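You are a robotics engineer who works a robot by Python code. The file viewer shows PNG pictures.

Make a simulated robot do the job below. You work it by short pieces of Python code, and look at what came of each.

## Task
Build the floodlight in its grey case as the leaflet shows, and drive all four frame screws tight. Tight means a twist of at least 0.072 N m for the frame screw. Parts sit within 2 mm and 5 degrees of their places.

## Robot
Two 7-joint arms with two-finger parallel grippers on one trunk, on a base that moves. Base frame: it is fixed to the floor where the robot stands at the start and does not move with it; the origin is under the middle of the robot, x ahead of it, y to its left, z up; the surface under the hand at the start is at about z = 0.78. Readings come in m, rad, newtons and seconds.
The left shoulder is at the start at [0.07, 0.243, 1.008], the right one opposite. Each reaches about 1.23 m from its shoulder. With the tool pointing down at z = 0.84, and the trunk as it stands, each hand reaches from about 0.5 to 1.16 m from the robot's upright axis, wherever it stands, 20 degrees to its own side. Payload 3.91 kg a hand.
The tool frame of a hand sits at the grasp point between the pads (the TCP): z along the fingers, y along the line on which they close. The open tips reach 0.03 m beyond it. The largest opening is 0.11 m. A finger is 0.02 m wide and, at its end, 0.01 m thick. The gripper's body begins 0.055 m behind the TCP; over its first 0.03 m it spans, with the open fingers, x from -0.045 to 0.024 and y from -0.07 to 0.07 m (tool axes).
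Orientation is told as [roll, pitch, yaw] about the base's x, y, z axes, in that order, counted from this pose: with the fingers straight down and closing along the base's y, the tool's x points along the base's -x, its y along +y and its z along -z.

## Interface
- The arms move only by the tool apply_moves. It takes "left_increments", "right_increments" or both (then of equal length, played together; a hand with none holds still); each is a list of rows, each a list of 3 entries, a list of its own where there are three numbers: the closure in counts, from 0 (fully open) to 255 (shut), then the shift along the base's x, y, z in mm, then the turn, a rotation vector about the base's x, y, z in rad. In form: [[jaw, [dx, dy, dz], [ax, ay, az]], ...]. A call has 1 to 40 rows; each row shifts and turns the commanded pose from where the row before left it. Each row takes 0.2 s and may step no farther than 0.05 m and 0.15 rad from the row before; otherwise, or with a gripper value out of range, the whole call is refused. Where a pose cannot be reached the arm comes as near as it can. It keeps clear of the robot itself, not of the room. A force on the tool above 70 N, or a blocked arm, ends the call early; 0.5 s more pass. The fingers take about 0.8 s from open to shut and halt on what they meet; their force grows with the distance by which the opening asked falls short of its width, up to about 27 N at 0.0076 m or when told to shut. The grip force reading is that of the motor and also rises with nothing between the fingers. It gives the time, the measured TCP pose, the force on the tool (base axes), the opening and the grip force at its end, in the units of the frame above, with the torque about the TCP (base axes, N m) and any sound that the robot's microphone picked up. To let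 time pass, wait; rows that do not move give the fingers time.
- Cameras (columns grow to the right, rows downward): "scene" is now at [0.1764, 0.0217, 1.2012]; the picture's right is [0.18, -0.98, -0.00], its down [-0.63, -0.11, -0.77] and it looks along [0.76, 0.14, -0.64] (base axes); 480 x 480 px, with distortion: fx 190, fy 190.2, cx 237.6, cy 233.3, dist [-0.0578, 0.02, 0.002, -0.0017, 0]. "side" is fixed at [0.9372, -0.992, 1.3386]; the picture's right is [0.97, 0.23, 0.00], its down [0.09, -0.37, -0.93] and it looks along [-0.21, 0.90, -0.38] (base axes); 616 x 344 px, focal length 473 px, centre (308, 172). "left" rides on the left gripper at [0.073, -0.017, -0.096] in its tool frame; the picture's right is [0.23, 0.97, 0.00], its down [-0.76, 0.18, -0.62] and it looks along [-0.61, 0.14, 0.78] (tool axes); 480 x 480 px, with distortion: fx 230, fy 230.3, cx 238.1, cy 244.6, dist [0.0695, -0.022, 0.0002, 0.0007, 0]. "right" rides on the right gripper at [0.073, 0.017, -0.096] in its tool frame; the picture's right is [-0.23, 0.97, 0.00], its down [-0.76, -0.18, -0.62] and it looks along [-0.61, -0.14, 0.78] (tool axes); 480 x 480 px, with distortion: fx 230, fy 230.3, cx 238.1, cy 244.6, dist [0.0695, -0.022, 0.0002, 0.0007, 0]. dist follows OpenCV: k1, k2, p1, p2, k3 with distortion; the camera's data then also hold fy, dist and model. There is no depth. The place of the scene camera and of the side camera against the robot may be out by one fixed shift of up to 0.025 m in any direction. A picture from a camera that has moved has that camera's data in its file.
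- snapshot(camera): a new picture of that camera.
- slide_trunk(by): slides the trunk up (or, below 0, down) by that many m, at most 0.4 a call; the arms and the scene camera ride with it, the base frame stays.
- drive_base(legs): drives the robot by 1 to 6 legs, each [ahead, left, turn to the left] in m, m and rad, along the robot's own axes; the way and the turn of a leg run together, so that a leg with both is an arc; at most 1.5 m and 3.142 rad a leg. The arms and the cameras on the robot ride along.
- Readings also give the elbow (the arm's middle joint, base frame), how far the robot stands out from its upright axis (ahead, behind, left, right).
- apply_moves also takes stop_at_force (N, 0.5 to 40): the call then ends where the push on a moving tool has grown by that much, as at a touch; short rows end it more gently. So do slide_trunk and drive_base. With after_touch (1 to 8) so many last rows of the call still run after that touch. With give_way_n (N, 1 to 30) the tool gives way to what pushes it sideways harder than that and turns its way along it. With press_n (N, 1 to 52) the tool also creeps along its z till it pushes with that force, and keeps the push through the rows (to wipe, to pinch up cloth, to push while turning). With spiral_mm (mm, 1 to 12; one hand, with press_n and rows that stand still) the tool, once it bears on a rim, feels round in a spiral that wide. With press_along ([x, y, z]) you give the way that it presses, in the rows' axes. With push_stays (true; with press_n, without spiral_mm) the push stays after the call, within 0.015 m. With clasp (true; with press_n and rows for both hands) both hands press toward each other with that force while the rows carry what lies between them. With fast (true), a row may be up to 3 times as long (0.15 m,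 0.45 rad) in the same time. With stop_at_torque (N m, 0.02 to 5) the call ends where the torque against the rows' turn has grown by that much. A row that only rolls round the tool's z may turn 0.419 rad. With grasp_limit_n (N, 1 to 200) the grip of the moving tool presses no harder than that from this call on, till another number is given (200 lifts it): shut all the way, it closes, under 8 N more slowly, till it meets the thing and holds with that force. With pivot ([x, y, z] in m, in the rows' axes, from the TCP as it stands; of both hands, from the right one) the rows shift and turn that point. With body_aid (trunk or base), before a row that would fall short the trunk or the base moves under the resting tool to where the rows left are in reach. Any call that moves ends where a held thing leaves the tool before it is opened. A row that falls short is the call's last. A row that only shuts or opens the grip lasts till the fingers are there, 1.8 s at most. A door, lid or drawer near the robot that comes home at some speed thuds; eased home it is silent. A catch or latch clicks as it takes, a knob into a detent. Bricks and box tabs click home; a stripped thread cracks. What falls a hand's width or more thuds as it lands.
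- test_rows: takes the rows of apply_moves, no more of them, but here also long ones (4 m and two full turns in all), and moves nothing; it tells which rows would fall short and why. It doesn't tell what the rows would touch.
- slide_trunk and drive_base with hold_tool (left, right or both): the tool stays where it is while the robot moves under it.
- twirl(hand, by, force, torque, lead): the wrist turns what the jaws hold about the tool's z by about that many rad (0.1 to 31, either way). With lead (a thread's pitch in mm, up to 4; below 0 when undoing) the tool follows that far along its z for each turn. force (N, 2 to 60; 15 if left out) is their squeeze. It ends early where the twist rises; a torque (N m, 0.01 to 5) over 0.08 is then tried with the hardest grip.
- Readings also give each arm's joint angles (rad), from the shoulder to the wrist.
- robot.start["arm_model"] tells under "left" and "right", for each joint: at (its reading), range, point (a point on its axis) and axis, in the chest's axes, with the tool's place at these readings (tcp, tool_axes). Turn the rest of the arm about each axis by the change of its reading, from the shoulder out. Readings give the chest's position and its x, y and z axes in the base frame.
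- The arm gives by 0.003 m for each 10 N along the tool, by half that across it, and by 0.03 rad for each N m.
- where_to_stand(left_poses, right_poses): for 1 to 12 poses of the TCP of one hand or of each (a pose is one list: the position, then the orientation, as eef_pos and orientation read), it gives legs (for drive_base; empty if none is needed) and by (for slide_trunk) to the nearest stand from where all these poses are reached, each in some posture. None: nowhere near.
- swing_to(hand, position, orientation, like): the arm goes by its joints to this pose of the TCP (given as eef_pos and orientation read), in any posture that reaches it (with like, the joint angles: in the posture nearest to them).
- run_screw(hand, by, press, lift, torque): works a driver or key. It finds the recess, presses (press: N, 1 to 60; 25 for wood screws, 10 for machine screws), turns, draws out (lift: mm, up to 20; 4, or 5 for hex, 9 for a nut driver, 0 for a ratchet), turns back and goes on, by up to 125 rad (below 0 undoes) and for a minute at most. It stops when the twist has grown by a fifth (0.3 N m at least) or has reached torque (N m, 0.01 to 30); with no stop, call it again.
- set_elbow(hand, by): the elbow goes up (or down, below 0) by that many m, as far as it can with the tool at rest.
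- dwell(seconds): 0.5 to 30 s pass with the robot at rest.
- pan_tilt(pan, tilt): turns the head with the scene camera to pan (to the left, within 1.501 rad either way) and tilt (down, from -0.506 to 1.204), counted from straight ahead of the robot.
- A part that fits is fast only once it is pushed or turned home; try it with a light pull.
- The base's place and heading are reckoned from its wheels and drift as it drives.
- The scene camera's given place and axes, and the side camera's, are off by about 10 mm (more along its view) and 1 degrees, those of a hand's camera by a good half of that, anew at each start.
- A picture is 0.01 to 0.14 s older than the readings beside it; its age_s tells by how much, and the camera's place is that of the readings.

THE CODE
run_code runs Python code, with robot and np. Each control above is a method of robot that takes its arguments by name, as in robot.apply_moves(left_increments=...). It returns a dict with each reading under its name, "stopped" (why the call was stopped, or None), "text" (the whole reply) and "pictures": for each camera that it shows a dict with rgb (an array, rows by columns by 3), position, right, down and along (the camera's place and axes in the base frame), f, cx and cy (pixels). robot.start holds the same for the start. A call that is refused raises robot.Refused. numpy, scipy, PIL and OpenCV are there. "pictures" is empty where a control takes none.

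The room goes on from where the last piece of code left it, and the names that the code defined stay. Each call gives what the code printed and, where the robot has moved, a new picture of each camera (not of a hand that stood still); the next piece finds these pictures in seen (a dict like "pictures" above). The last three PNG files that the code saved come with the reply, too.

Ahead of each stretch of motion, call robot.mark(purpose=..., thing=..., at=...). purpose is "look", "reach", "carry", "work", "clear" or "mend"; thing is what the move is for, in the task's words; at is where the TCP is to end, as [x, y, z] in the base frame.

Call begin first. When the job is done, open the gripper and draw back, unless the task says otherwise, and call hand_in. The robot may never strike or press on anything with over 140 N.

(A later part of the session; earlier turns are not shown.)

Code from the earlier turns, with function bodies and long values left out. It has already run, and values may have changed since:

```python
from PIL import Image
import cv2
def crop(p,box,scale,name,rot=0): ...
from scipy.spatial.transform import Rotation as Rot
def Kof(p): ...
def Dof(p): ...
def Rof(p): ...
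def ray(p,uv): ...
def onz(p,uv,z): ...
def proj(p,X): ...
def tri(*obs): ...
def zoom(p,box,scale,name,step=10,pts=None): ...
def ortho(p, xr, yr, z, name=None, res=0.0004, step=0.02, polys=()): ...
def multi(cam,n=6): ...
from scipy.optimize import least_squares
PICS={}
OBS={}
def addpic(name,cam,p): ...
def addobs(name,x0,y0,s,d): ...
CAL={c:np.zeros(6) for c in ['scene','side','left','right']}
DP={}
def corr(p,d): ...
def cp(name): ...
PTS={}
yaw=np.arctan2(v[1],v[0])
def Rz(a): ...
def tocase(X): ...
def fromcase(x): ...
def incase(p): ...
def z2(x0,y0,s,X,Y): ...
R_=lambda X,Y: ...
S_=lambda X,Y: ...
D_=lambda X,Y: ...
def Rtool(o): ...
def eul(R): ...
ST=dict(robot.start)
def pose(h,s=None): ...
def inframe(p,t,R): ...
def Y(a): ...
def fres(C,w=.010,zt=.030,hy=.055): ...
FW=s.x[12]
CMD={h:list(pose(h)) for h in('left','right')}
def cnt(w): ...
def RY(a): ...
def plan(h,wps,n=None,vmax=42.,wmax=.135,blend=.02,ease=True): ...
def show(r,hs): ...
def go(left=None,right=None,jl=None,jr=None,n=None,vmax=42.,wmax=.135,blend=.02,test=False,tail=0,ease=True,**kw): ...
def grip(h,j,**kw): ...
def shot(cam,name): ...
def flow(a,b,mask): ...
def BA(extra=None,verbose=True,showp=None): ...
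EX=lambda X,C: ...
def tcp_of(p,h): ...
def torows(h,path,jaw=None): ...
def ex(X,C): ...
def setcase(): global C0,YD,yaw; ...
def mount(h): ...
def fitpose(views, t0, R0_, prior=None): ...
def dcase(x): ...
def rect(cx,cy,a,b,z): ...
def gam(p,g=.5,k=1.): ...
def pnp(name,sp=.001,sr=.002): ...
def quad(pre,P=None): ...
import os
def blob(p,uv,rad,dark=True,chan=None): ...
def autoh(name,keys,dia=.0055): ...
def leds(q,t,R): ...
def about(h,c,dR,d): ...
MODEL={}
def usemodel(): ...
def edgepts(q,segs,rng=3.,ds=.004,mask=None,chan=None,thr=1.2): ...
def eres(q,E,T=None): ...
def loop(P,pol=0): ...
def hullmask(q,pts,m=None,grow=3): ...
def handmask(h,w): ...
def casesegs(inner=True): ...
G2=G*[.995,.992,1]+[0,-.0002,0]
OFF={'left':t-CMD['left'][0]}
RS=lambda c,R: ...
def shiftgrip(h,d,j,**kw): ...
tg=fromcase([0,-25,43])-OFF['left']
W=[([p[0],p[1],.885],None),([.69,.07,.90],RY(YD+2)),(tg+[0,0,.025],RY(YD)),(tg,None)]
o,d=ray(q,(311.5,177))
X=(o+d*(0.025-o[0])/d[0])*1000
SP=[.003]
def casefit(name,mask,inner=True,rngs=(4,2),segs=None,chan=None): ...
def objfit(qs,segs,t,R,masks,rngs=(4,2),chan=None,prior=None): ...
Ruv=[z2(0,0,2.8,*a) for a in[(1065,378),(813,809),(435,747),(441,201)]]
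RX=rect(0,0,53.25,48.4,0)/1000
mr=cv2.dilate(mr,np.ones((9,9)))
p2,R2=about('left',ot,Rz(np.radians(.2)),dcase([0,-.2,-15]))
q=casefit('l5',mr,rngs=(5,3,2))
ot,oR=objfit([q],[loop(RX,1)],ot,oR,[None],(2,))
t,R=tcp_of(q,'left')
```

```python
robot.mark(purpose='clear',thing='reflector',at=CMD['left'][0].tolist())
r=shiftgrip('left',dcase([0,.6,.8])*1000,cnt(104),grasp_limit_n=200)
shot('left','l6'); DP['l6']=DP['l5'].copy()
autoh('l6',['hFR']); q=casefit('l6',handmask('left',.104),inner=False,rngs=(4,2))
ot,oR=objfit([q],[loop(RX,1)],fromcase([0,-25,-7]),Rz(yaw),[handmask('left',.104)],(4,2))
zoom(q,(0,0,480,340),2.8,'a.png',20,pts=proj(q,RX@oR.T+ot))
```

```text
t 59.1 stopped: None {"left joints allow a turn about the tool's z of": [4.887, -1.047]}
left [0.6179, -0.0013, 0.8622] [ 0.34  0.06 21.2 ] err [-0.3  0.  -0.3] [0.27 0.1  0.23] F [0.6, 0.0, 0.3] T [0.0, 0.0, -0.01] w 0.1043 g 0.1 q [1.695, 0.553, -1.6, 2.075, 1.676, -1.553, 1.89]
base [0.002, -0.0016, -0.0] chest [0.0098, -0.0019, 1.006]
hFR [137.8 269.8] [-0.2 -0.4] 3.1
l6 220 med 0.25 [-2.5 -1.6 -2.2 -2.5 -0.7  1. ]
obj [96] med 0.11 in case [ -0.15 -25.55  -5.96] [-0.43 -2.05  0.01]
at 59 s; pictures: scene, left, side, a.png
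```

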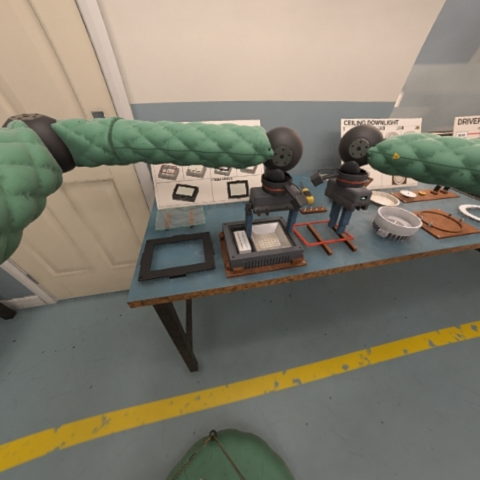

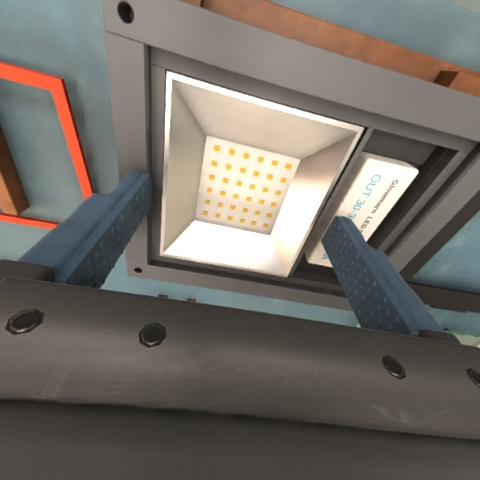

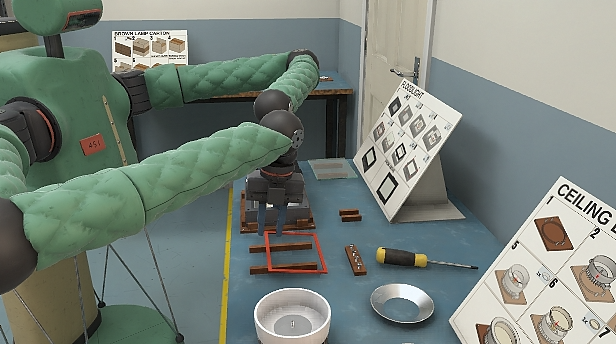

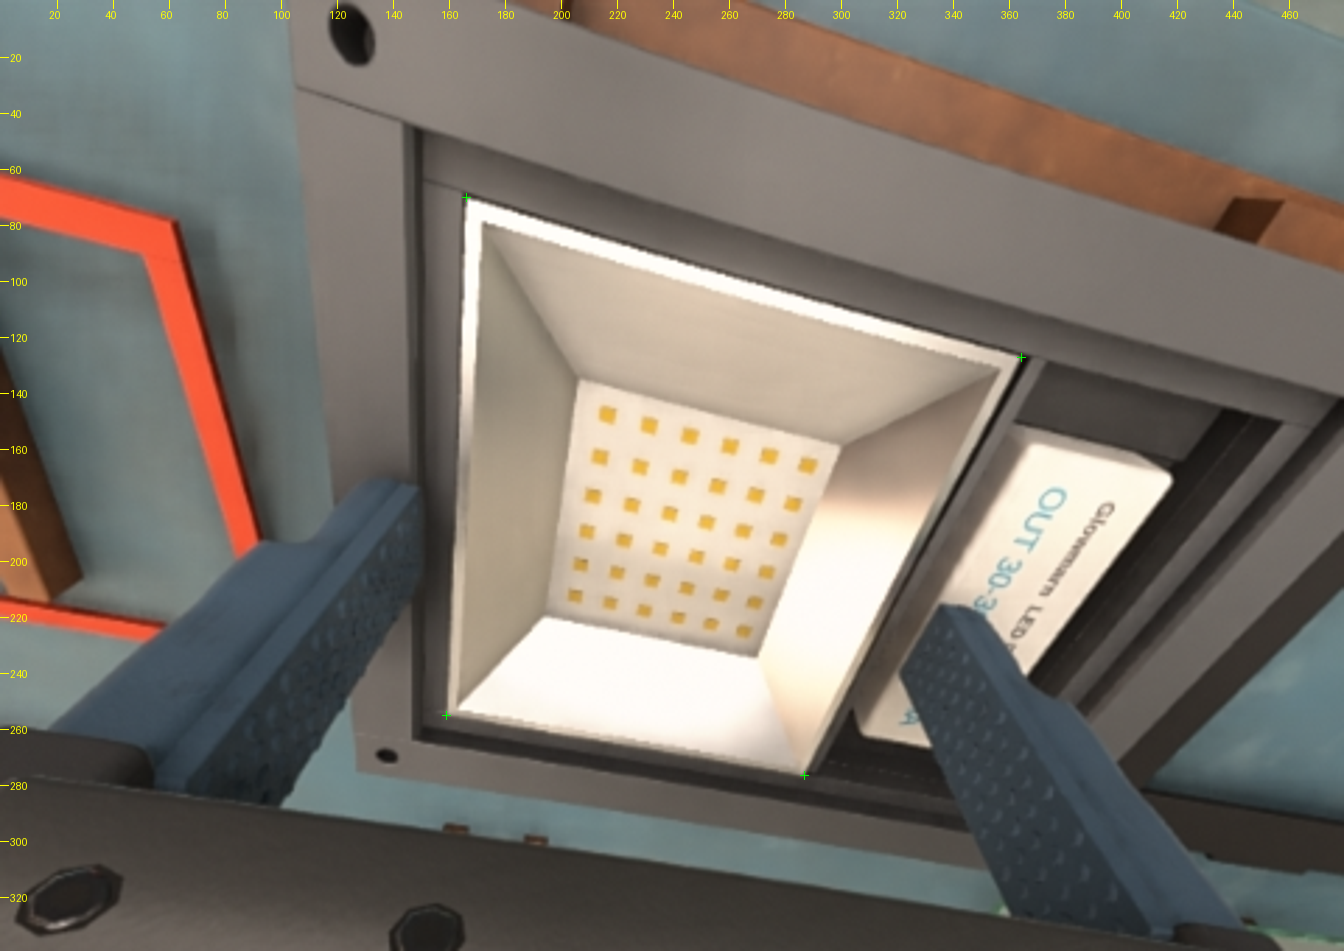

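```python
shot('left','l7'); DP['l7']=DP['l6'].copy()
autoh('l7',['hFR','hNR']); q=casefit('l7',handmask('left',.104),inner=False,rngs=(4,2))
RB=rect(0,0,28.8,28.8,-16.2)/1000
ot,oR=objfit([q],[loop(RX,1)],fromcase([0,-25,-7]),Rz(yaw),[handmask('left',.104)],(4,2))
ot,oR=objfit([q],[loop(RX,1)+loop(RB)],ot,oR,[handmask('left',.104)],(3,2))
zoom(gam(q,.8),(130,40,400,300),4.5,'a.png',20,pts=proj(q,np.r_[RX,RB]@oR.T+ot))
```

```text
hFR [137.8 269.8] [0.  0.3] 3.1
hNR [125.2  11.9] [0.8 0.3] 9.3
l7 208 med 0.14 [-2.5  1.3 -2.7 12.9  2.9  5.3]
obj [96] med 0.1 in case [ -0.29 -25.03  -4.74] [-0.34 -1.11 -0.06]
obj [154] med 0.12 in case [ -0.24 -25.06  -4.77] [-0.22 -1.18 -0.07]
at 59 s; pictures: a.png
```

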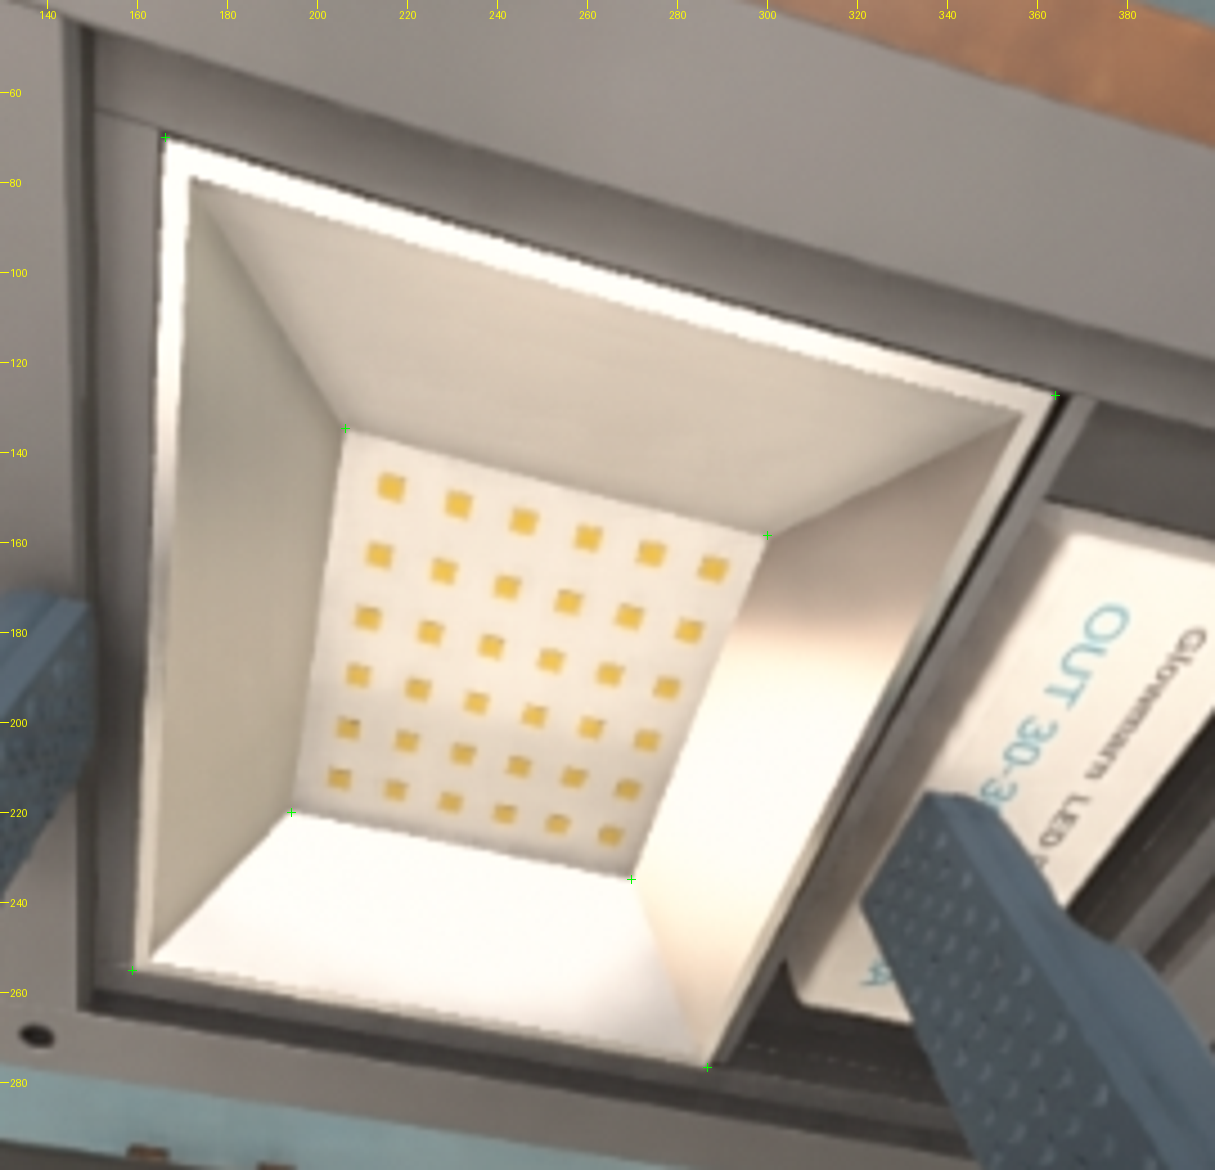

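```python
print(np.abs(PICS['l7'][1]['rgb'].astype(float)-PICS['l6'][1]['rgb']).mean())
for n in('l4','l5','l6','l7'):
    q=cp(n); E=edgepts(q,casesegs(),2.5,mask=mr); 
    print(n,{int(i):np.round(np.median([tocase(onz(q,e[3],e[1][2]))-tocase(e[1]) for e in E if e[0]==i],0)[1-i%2],2).item() for i in np.unique([e[0] for e in E])})
for n in('l6','l7'):
    q=cp(n); guv=leds(q,fromcase([-.3,-25.1,-23.6]),Rz(yaw))
    t_,R_l=fitpose([(q,G2,guv)],fromcase([0,-25,-22]),Rz(yaw)); print(n,tocase(t_),Rot.from_matrix(Rz(-yaw)@R_l).as_euler('xyz',degrees=True),tocase(tcp_of(q,'left')[0]),np.degrees(eul(tcp_of(q,'left')[1])))
shot('scene','s4')
zoom(gam(cp('s4'),.8),(215,205,315,270),12,'a.png',10)
zoom(gam(cp('l6'),.6),(130,230,310,300),7,'b.png',10,pts=proj(cp('l6'),fromcase([[54.05,y,-6.2] for y in(-74,-50,-25,0,24.4)]+[[60.25,y,z] for y in(-81,-50,-25,0,24.4) for z in(0,-6.2)])))
```

```text
1.0392766203703703
l4 {0: 0.18, 1: -0.28, 2: -0.12, 3: -0.13, 4: 0.1, 5: -0.31, 6: 0.0, 7: 0.35, 8: 0.18, 9: -0.14, 11: -0.0}
l5 {0: 0.17, 1: -0.42, 2: -0.12, 3: -0.12, 4: -0.1, 5: 0.0, 6: -0.05, 7: 0.35, 8: 0.09, 9: -0.13, 11: -0.05}
l6 {0: 0.18, 1: -0.28, 2: -0.12, 3: -0.13, 4: 0.1, 5: 0.0, 6: -0.0, 7: 0.37, 8: 0.09, 9: 0.07, 11: -0.08}
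l7 {0: -0.0, 1: 0.14, 2: 0.0, 3: -0.09, 4: 1.99, 5: 0.0, 6: -0.14, 7: 0.13, 8: 1.88, 9: 0.27, 11: -0.0}
fit rms px 0.06102193354763551
l6 [ -0.1635 -24.9315 -23.1424] [-0.0847  0.3051 -0.29  ] [ -0.681  -25.4175  34.6551] [ 0.2701 -0.077  21.0473]
fit rms px 0.06024397557755317
l7 [ -0.5941 -24.3752 -21.9171] [ 0.0152  1.2316 -0.3489] [ -0.1764 -24.9603  35.884 ] [ 0.3681  0.8533 20.9866]
at 59 s; pictures: a.png, b.png
```

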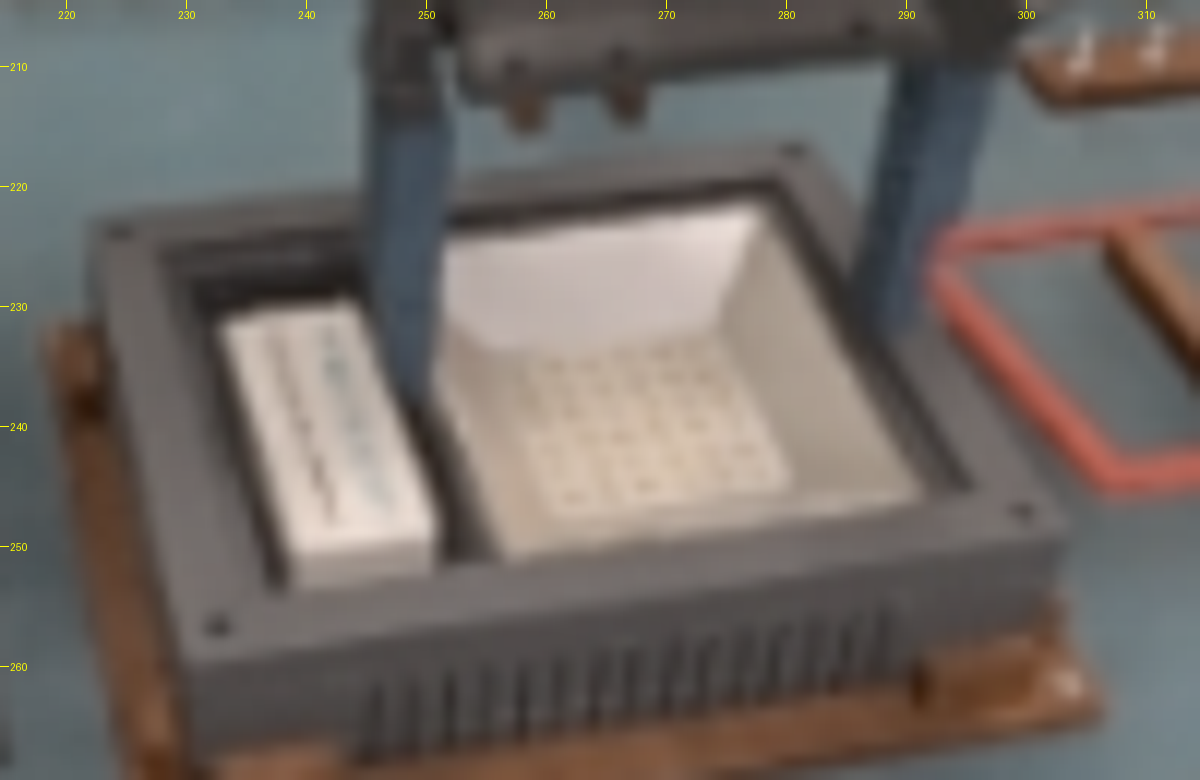

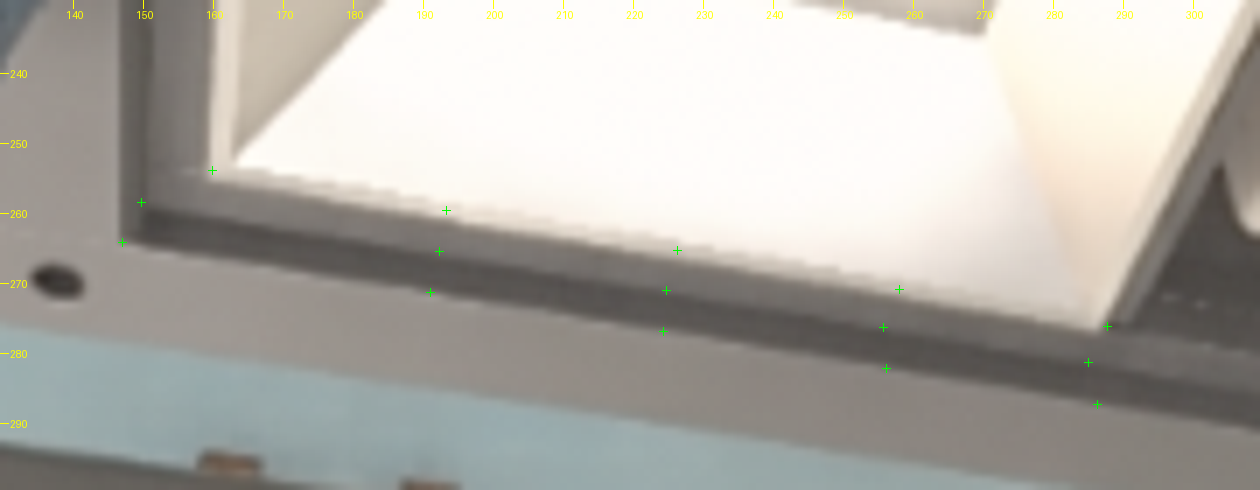

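```python
r=robot.dwell(seconds=.5); ST.update(r)
shot('left','l8'); DP['l8']=DP['l6'].copy()
autoh('l8',['hFR']); q=casefit('l8',mr,rngs=(3,2))
ot,oR=objfit([q],[loop(RX,1)+loop(RB)],fromcase([0,-25,-7]),Rz(yaw),[handmask('left',.104)],(4,2))
zoom(gam(q,.8),(130,40,400,300),4.5,'a.png',20,pts=proj(q,np.r_[RX,RB]@oR.T+ot))
```

```text
hFR [137.8 269.8] [0.1 0.2] 3.0
l8 202 med 0.24 [-2.5 -1.4 -2.2 -1.7 -0.8  1.2]
obj [145] med 0.13 in case [  0.36 -25.55  -6.81] [-0.46 -0.36 -0.01]
at 60 s; pictures: scene, side, a.png
```

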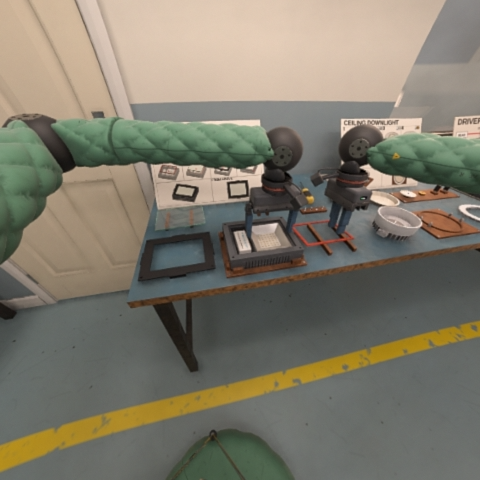

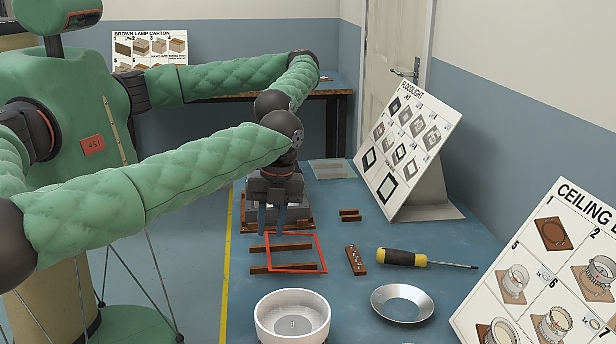

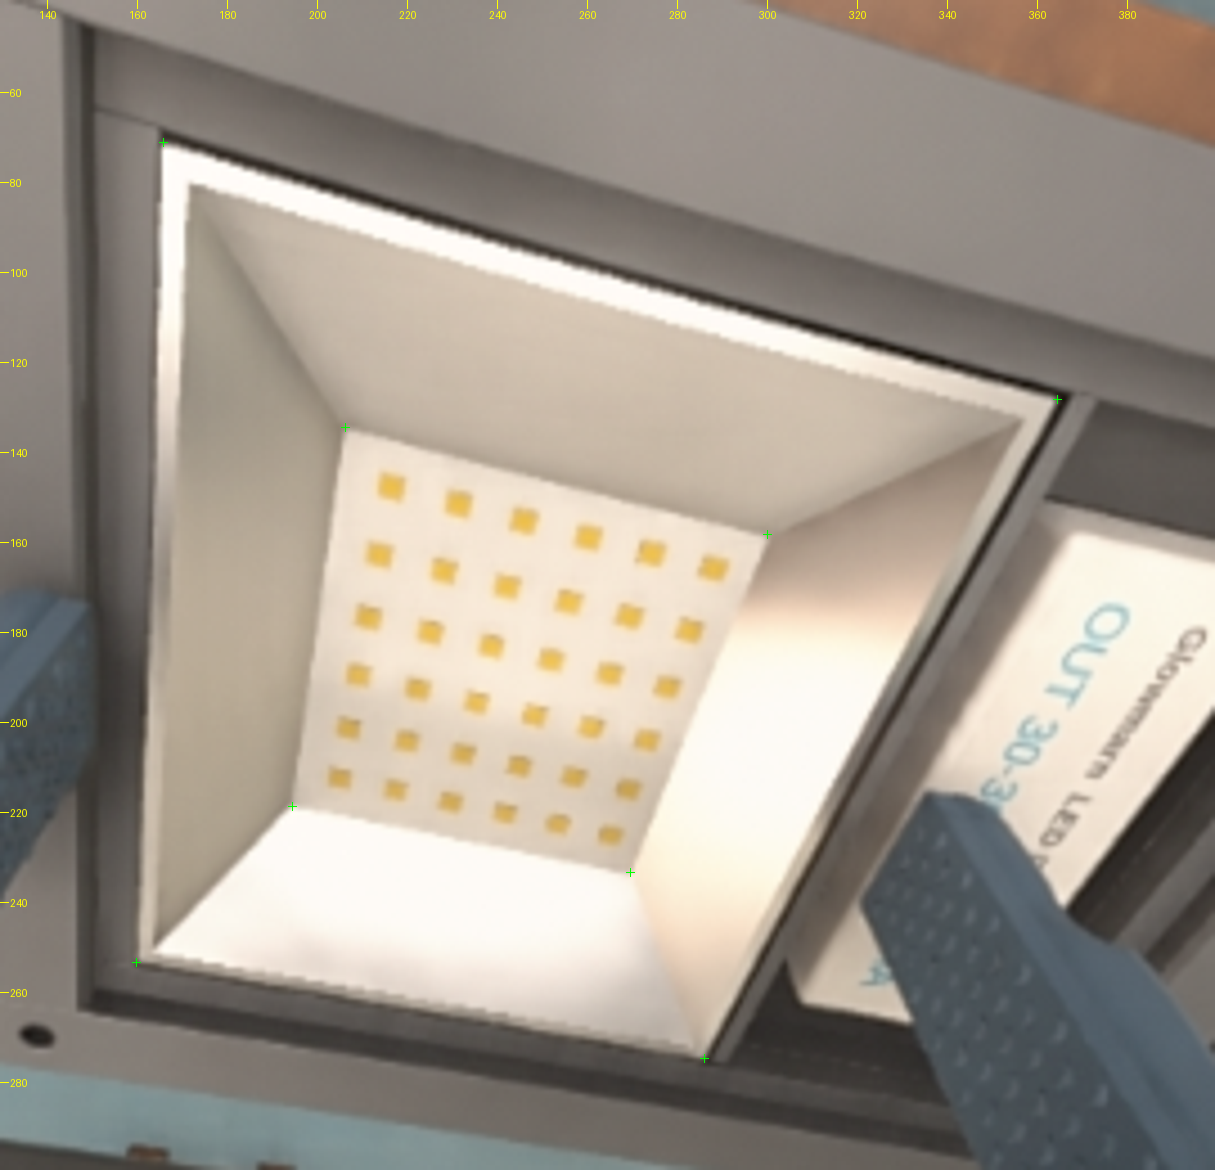

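```python
shot('right','r18'); DP['r18']=DP['r17'].copy(); q=cp('r18')
red=lambda g:g[...,0]-g[...,2]
gx=(PTS['gFL']+PTS['gFR']-PTS['gNL']-PTS['gNR']); gx/=np.linalg.norm(gx); gtilt=np.degrees(np.arcsin(-gx[2])); gc,gy=quad('g')
gR=Rz(np.radians(gy))@Rot.from_euler('y',gtilt,degrees=True).as_matrix()
GO=rect(0,0,59.5,79.6,0)/1000
gt,gR2=objfit([q],[loop(GO,1)],gc,gR,[handmask('right',.026)],(5,2),chan=red,prior=[.002,.002,.0005,.01,.01,.02])
print(gt,Rot.from_matrix(gR2).as_euler('xyz',degrees=True))
ortho(inframe(q,gt,gR2),(-.08,.07),(-.09,.09),0,'a.png',res=.00015,step=.01)
t,R=tcp_of(q,'right'); print((t-gt)@gR2*1000,Rot.from_matrix(gR2.T@R@RY(-90).T).as_euler('xyz',degrees=True),(t-CMD['right'][0])*1000)
```

```text
g [ 0.7097 -0.1691  0.7863] 21.77132860272917 119.18019895863894 159.19656641389633
obj [107] med 0.08 in case [  26.32 -210.98  -39.56] [0.19 7.11 0.56]
[ 0.7087 -0.1687  0.7881] [ 0.1867  7.1083 21.6008]
[-55.6596  -2.2685  71.7627] [ 0.3557  0.1696 -0.1728] [-0.0931 -1.4602 -1.135 ]
at 60 s; pictures: a.png
```

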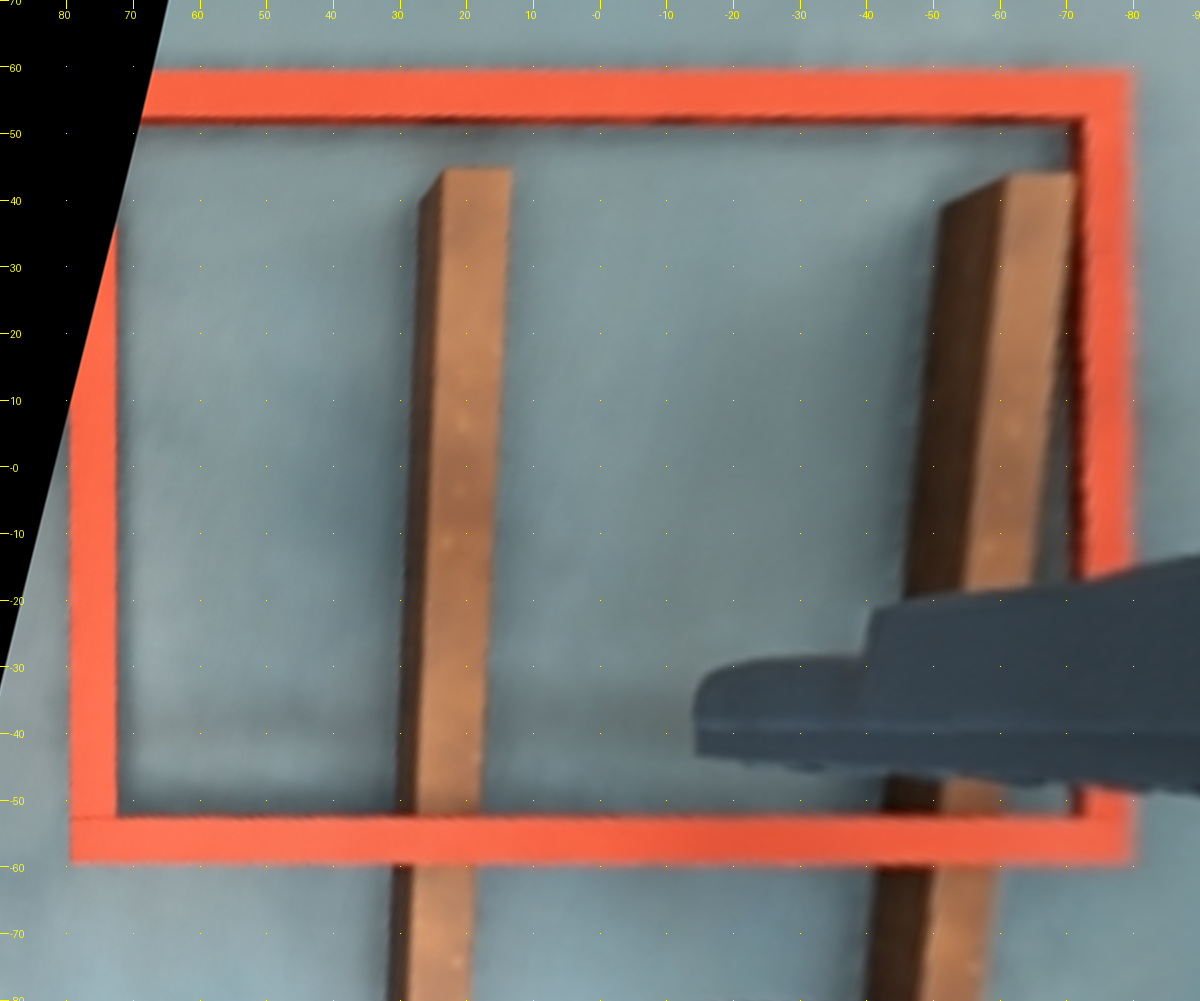

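```python
ims=[]
for n,w in(('right0',.11),('r1',.1002),('r17',.0266)):
    row=[]
    for s in(-1,1):
        pp=proj(mount('right'),[[x,s*w/2,.03] for x in(-FW,FW)]); u,v=np.round(pp.mean(0)).astype(int); print(n,s,u-25,v-25)
        zoom(gam(PICS[n][1],.6),(u-25,v-25,u+25,v+25),9,'t.png',100,pts=pp); row.append(np.array(Image.open('t.png')))
    ims.append(np.vstack(row))
os.remove('t.png'); Image.fromarray(np.hstack(ims)).save('a.png')
shot('side','d3'); zoom(PICS['d3'][1],(235,180,315,250),12,'b.png',10)
```

```text
right0 -1 130 209
right0 1 307 173
r1 -1 137 207
r1 1 298 174
r17 -1 193 196
r17 1 235 188
at 60 s; pictures: a.png, b.png
```

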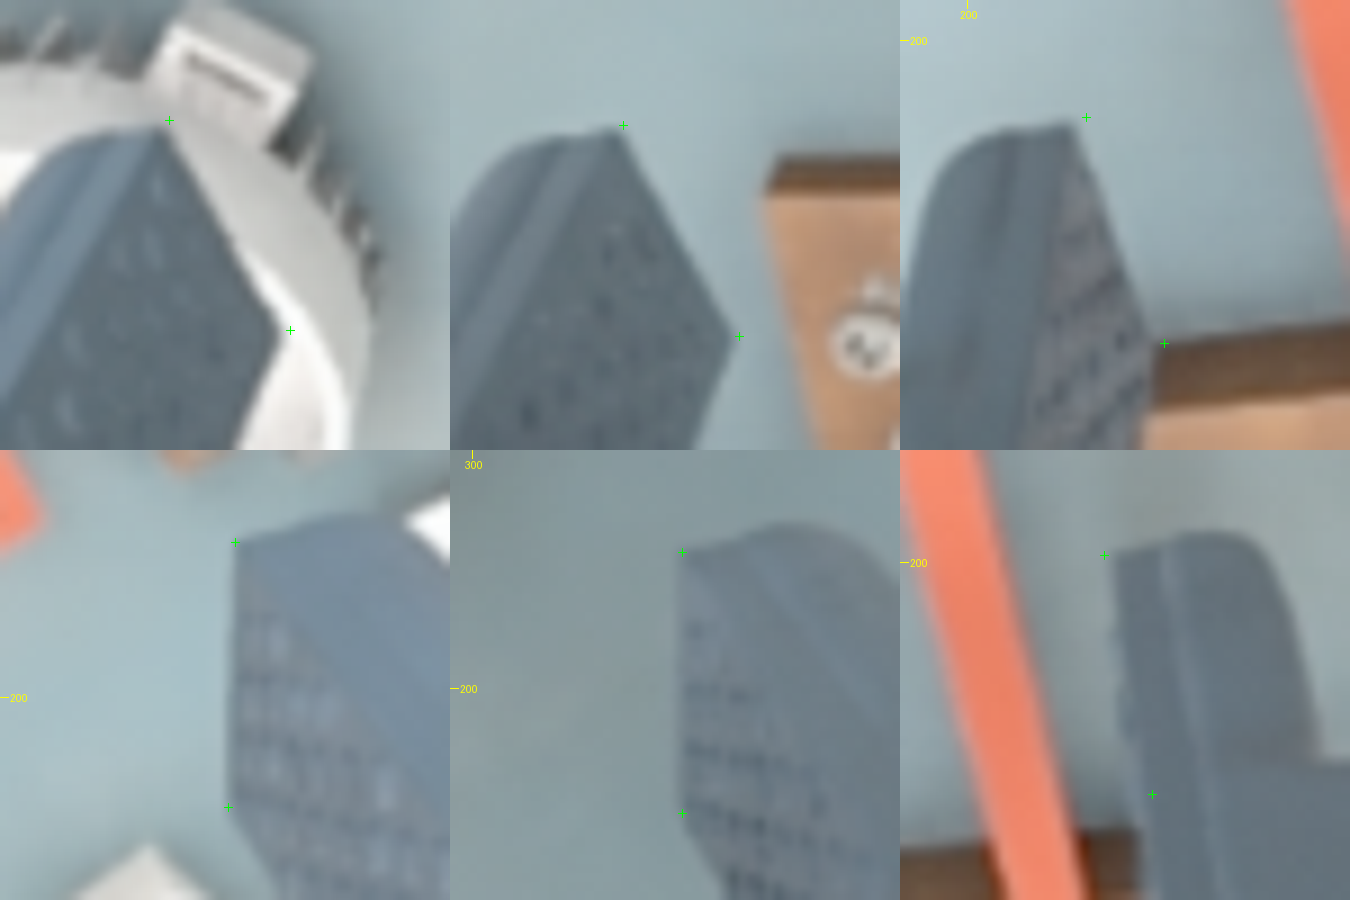

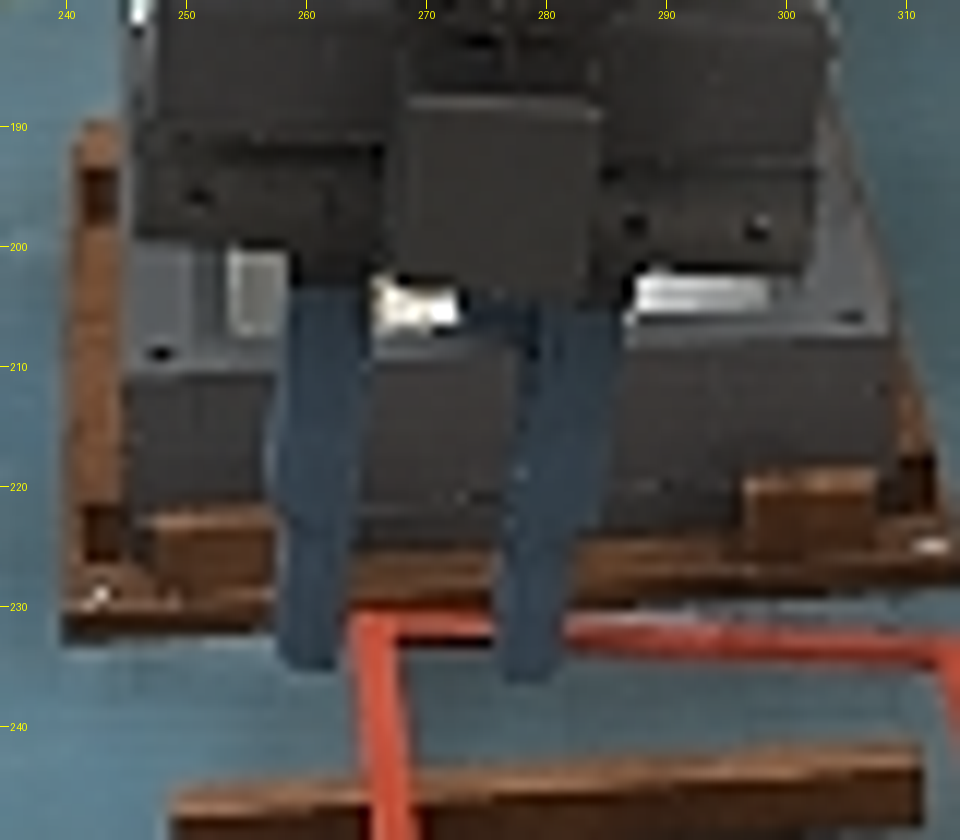

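```python
OFF['right']=t-CMD['right'][0]; OFF['left']=np.array([-.002,-.002,0])
glc,gly=quad('gl'); glR=Rz(np.radians(gly))
tl=glc+glR@np.array([0,.0794+.010+.008,.075])-OFF['left']
gpos=gt+gR2@np.array([-.056,.0012,.0288])-OFF['right']; gRot=gR2@Rot.from_euler('xyz',[-.3,-.15,.15],degrees=True).as_matrix()@RY(-90)
p=CMD['left'][0]
robot.mark(purpose='reach',thing='gasket',at=gpos.tolist())
JDELAY=[3]
go(left=[(p+[0,.003,.045],None),([.62,.2,.925],RY(-25)),(tl+[-.005,-.01,.03],RY(gly-90)),(tl,None)],right=[(gpos+gR2[:,2]*.012,gRot)],jl=cnt(70),vmax=40); JDELAY=[0]
shot('right','r19'); q=cp('r19')
gt,gR2=objfit([q],[loop(GO,1)],gt,gR2,[handmask('right',.026)],(7,4,2),chan=red)
t,R=tcp_of(q,'right'); e=(t-gt)@gR2*1000; a=Rot.from_matrix(gR2.T@R@RY(-90).T).as_euler('xyz',degrees=True); print(e,a,(t-CMD['right'][0])*1000)
shot('left','l9'); zoom(PICS['l9'][1],(0,0,480,340),2.8,'a.png',20)
```

```text
gl [0.6986 0.2965 0.7938] 24.08182133363808 118.26546652875619 158.79223744984245
t 63.7 stopped: None {"left joints allow a turn about the tool's z of": [2.618, -3.316], "right joints allow a turn about the tool's z of": [3.84, -2.094]}
left [0.6608, 0.3881, 0.868] [ -0.29  -0.23 -65.49] err [-0.1  0.7 -0.8] [-0.33  0.17  0.43] F [0.2, 0.4, -0.2] T [-0.04, 0.01, 0.02] w 0.0701 g 0.1 q [1.623, 1.21, -1.515, 2.054, 1.634, -1.648, -0.295]
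right [0.6617, -0.1861, 0.8349] [ -6.99   0.23 -68.53] err [ 0.3 -1.3 -1.8] [ 0.29  0.15 -0.29] F [-0.3, -0.4, 0.5] T [0.01, 0.0, 0.02] w 0.0266 g 0.1 q [1.625, 0.859, -1.59, 2.04, -1.445, 1.649, -0.759]
base [0.002, -0.0016, -0.0] chest [0.0086, 0.0008, 1.0061]
obj [103] med 0.11 in case [  26.55 -212.31  -40.7 ] [0.16 7.1  0.59]
[-55.5019   1.1126  40.77  ] [ 0.1713 -0.2488 -0.1561] [ 1.0838 -2.5222 -2.375 ]
at 64 s; pictures: scene, right, left, side, a.png
```

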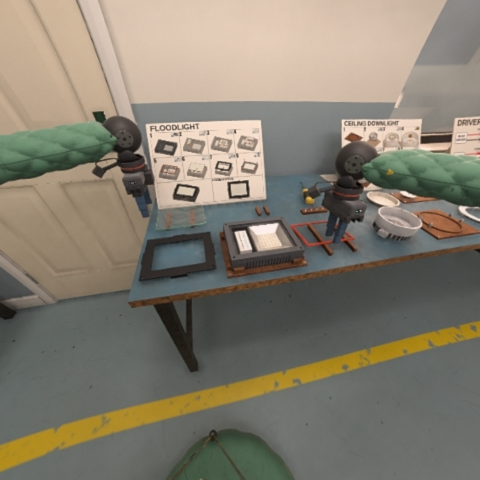

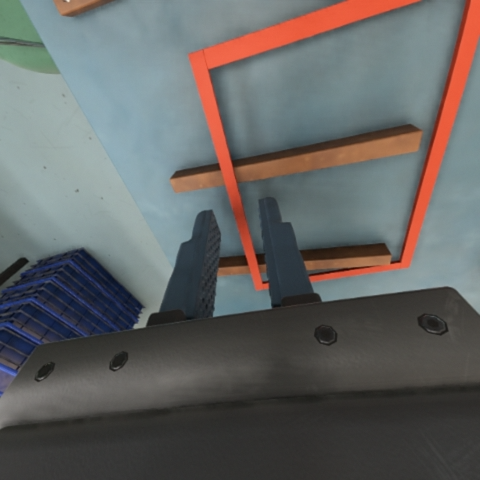

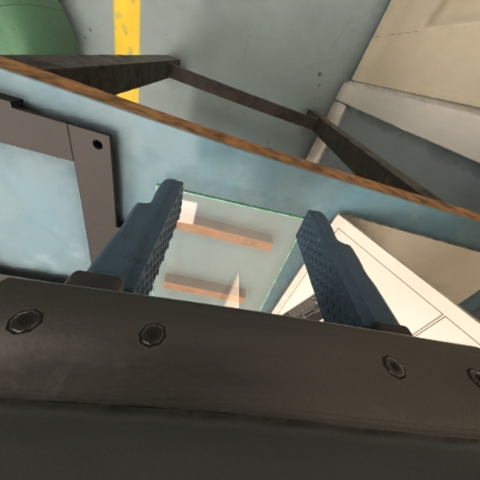

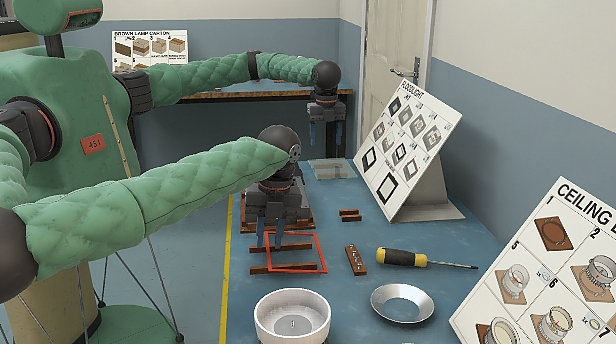

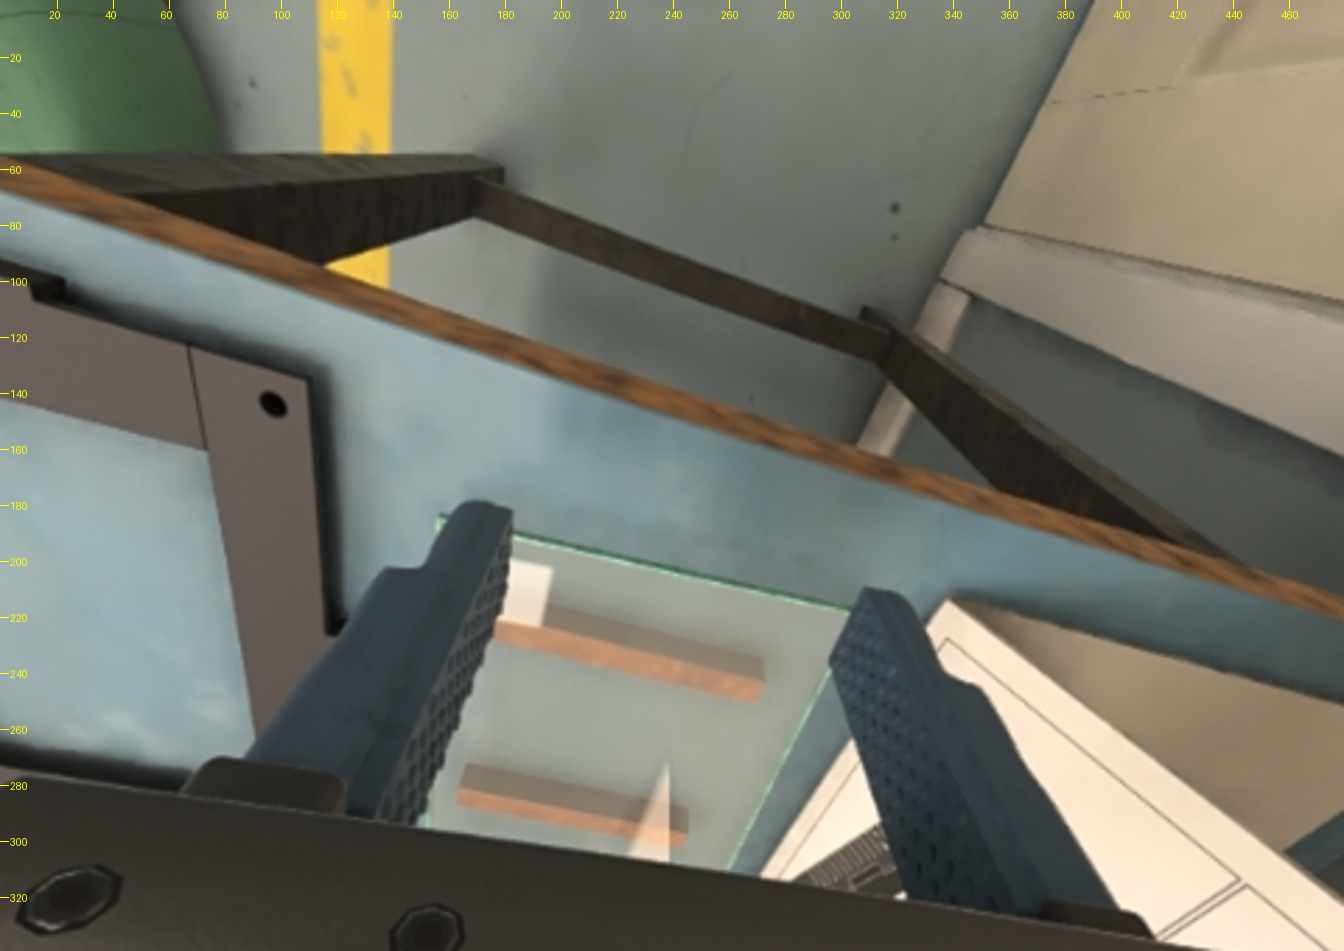

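```python
p,R=CMD['right']; tg=p+gR2@(np.array([-56,1.2,28.6])-e)/1000
robot.mark(purpose='reach',thing='gasket',at=tg.tolist())
r=go(right=[(tg,None)],vmax=5,stop_at_force=4,jr=cnt(16))
shot('right','r20'); q=cp('r20')
gt,gR2=objfit([q],[loop(GO,1)],gt,gR2,[handmask('right',.016)],(7,4,2),chan=red)
t,R=tcp_of(q,'right'); e=(t-gt)@gR2*1000; print(e)
assert not r['stopped'] and abs(e[0]+56)<2 and abs(e[2]-28.6)<2
r=shiftgrip('right',gR2@np.array([-56-e[0],0,28.6-e[2]]),255,grasp_limit_n=12)
shot('right','r21'); q=cp('r21')
gt,gR2=objfit([q],[loop(GO,1)],gt,gR2,[handmask('right',.007)],(7,4,2),chan=red)
t,R=tcp_of(q,'right'); e=(t-gt)@gR2*1000; print(e,Rot.from_matrix(gR2.T@R@RY(-90).T).as_euler('xyz',degrees=True))
```

```text
t 64.8 stopped: None {"right joints allow a turn about the tool's z of": [3.665, -2.094]}
right [0.6604, -0.1852, 0.8237] [ -7.05   0.23 -68.53] err [ 0.9  0.2 -1. ] [ 0.27  0.2  -0.29] F [-0.7, 0.6, 0.2] T [-0.01, -0.01, 0.01] w 0.0164 g 0.1 q [1.611, 0.86, -1.595, 2.046, -1.461, 1.639, -0.759]
base [0.002, -0.0016, -0.0] chest [0.0086, 0.0008, 1.0061]
obj [91] med 0.01 in case [  26.63 -211.19  -40.66] [0.09 7.19 0.63]
[-56.1763   0.6579  30.0732]
t 65.9 stopped: None {"right joints allow a turn about the tool's z of": [3.665, -2.094]}
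right [0.6599, -0.187, 0.821] [ -6.88   0.11 -68.64] err [ 0.4 -1.6 -2.2] [ 0.22  0.   -0.4 ] F [-0.5, 0.5, -0.1] T [0.02, -0.04, 0.01] w 0.0061 g 12.6 q [1.609, 0.86, -1.597, 2.046, -1.464, 1.639, -0.757]
base [0.002, -0.0016, -0.0] chest [0.0086, 0.0009, 1.0061]
obj [75] med 0.01 in case [  26.89 -211.26  -41.33] [0.16 7.42 0.67]
[-55.8382   0.1137  27.5299] [ 0.0087 -0.473  -0.1618]
at 66 s; pictures: scene, right, side
```

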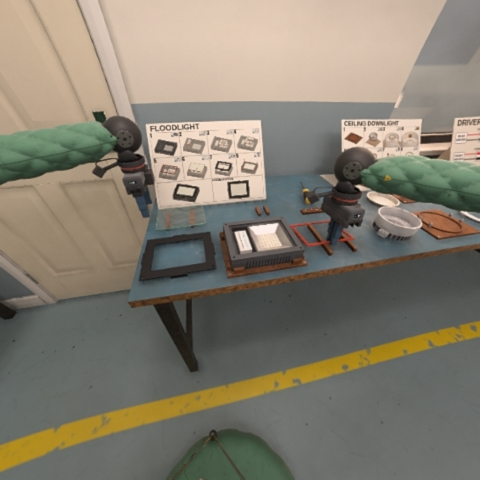

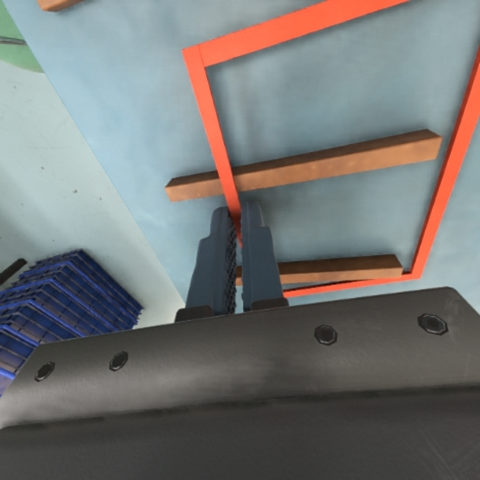

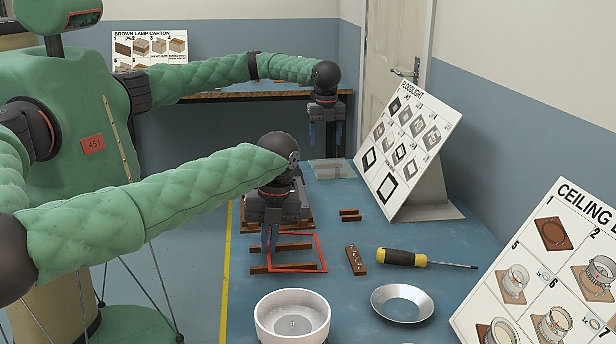

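```python
def rel(q,h,ot,oR):
    t,R=tcp_of(q,h); return R.T@(ot-t),R.T@oR
def tool_for(relp,ot,oR):
    R=oR@relp[1].T; return ot-R@relp[0],R
GREL=rel(q,'right',gt,gR2)
gRt=Rz(yaw)@Rot.from_euler('y',3.7,degrees=True).as_matrix()
tg,Rg=tool_for(GREL,fromcase([0,0,14]),gRt); p=CMD['right'][0]
robot.mark(purpose='carry',thing='gasket',at=tg.tolist())
go(right=[([p[0]+.002,p[1],.895],None),(tg+[.01,-.02,.025],Rg),(tg,None)],vmax=26,blend=.015)
shot('right','r22'); zoom(PICS['r22'][1],(0,0,480,340),2.8,'a.png',20,pts=proj(cp('r22'),[PTS[k] for k in MODEL]))
```

```text
t 69.1 stopped: None {"right joints allow a turn about the tool's z of": [3.316, -2.618]}
right [0.5573, -0.0022, 0.8701] [ -3.21   0.29 -68.98] err [-0.7 -1.7 -2.7] [0.28 0.09 0.14] F [-0.1, -0.2, -0.1] T [0.0, 0.01, 0.0] w 0.0061 g 11.7 q [1.677, 0.569, -1.555, 2.18, -1.408, 1.59, -0.323]
base [0.002, -0.0016, -0.0] chest [0.0083, 0.0021, 1.005]
at 69 s; pictures: scene, right, side, a.png
```

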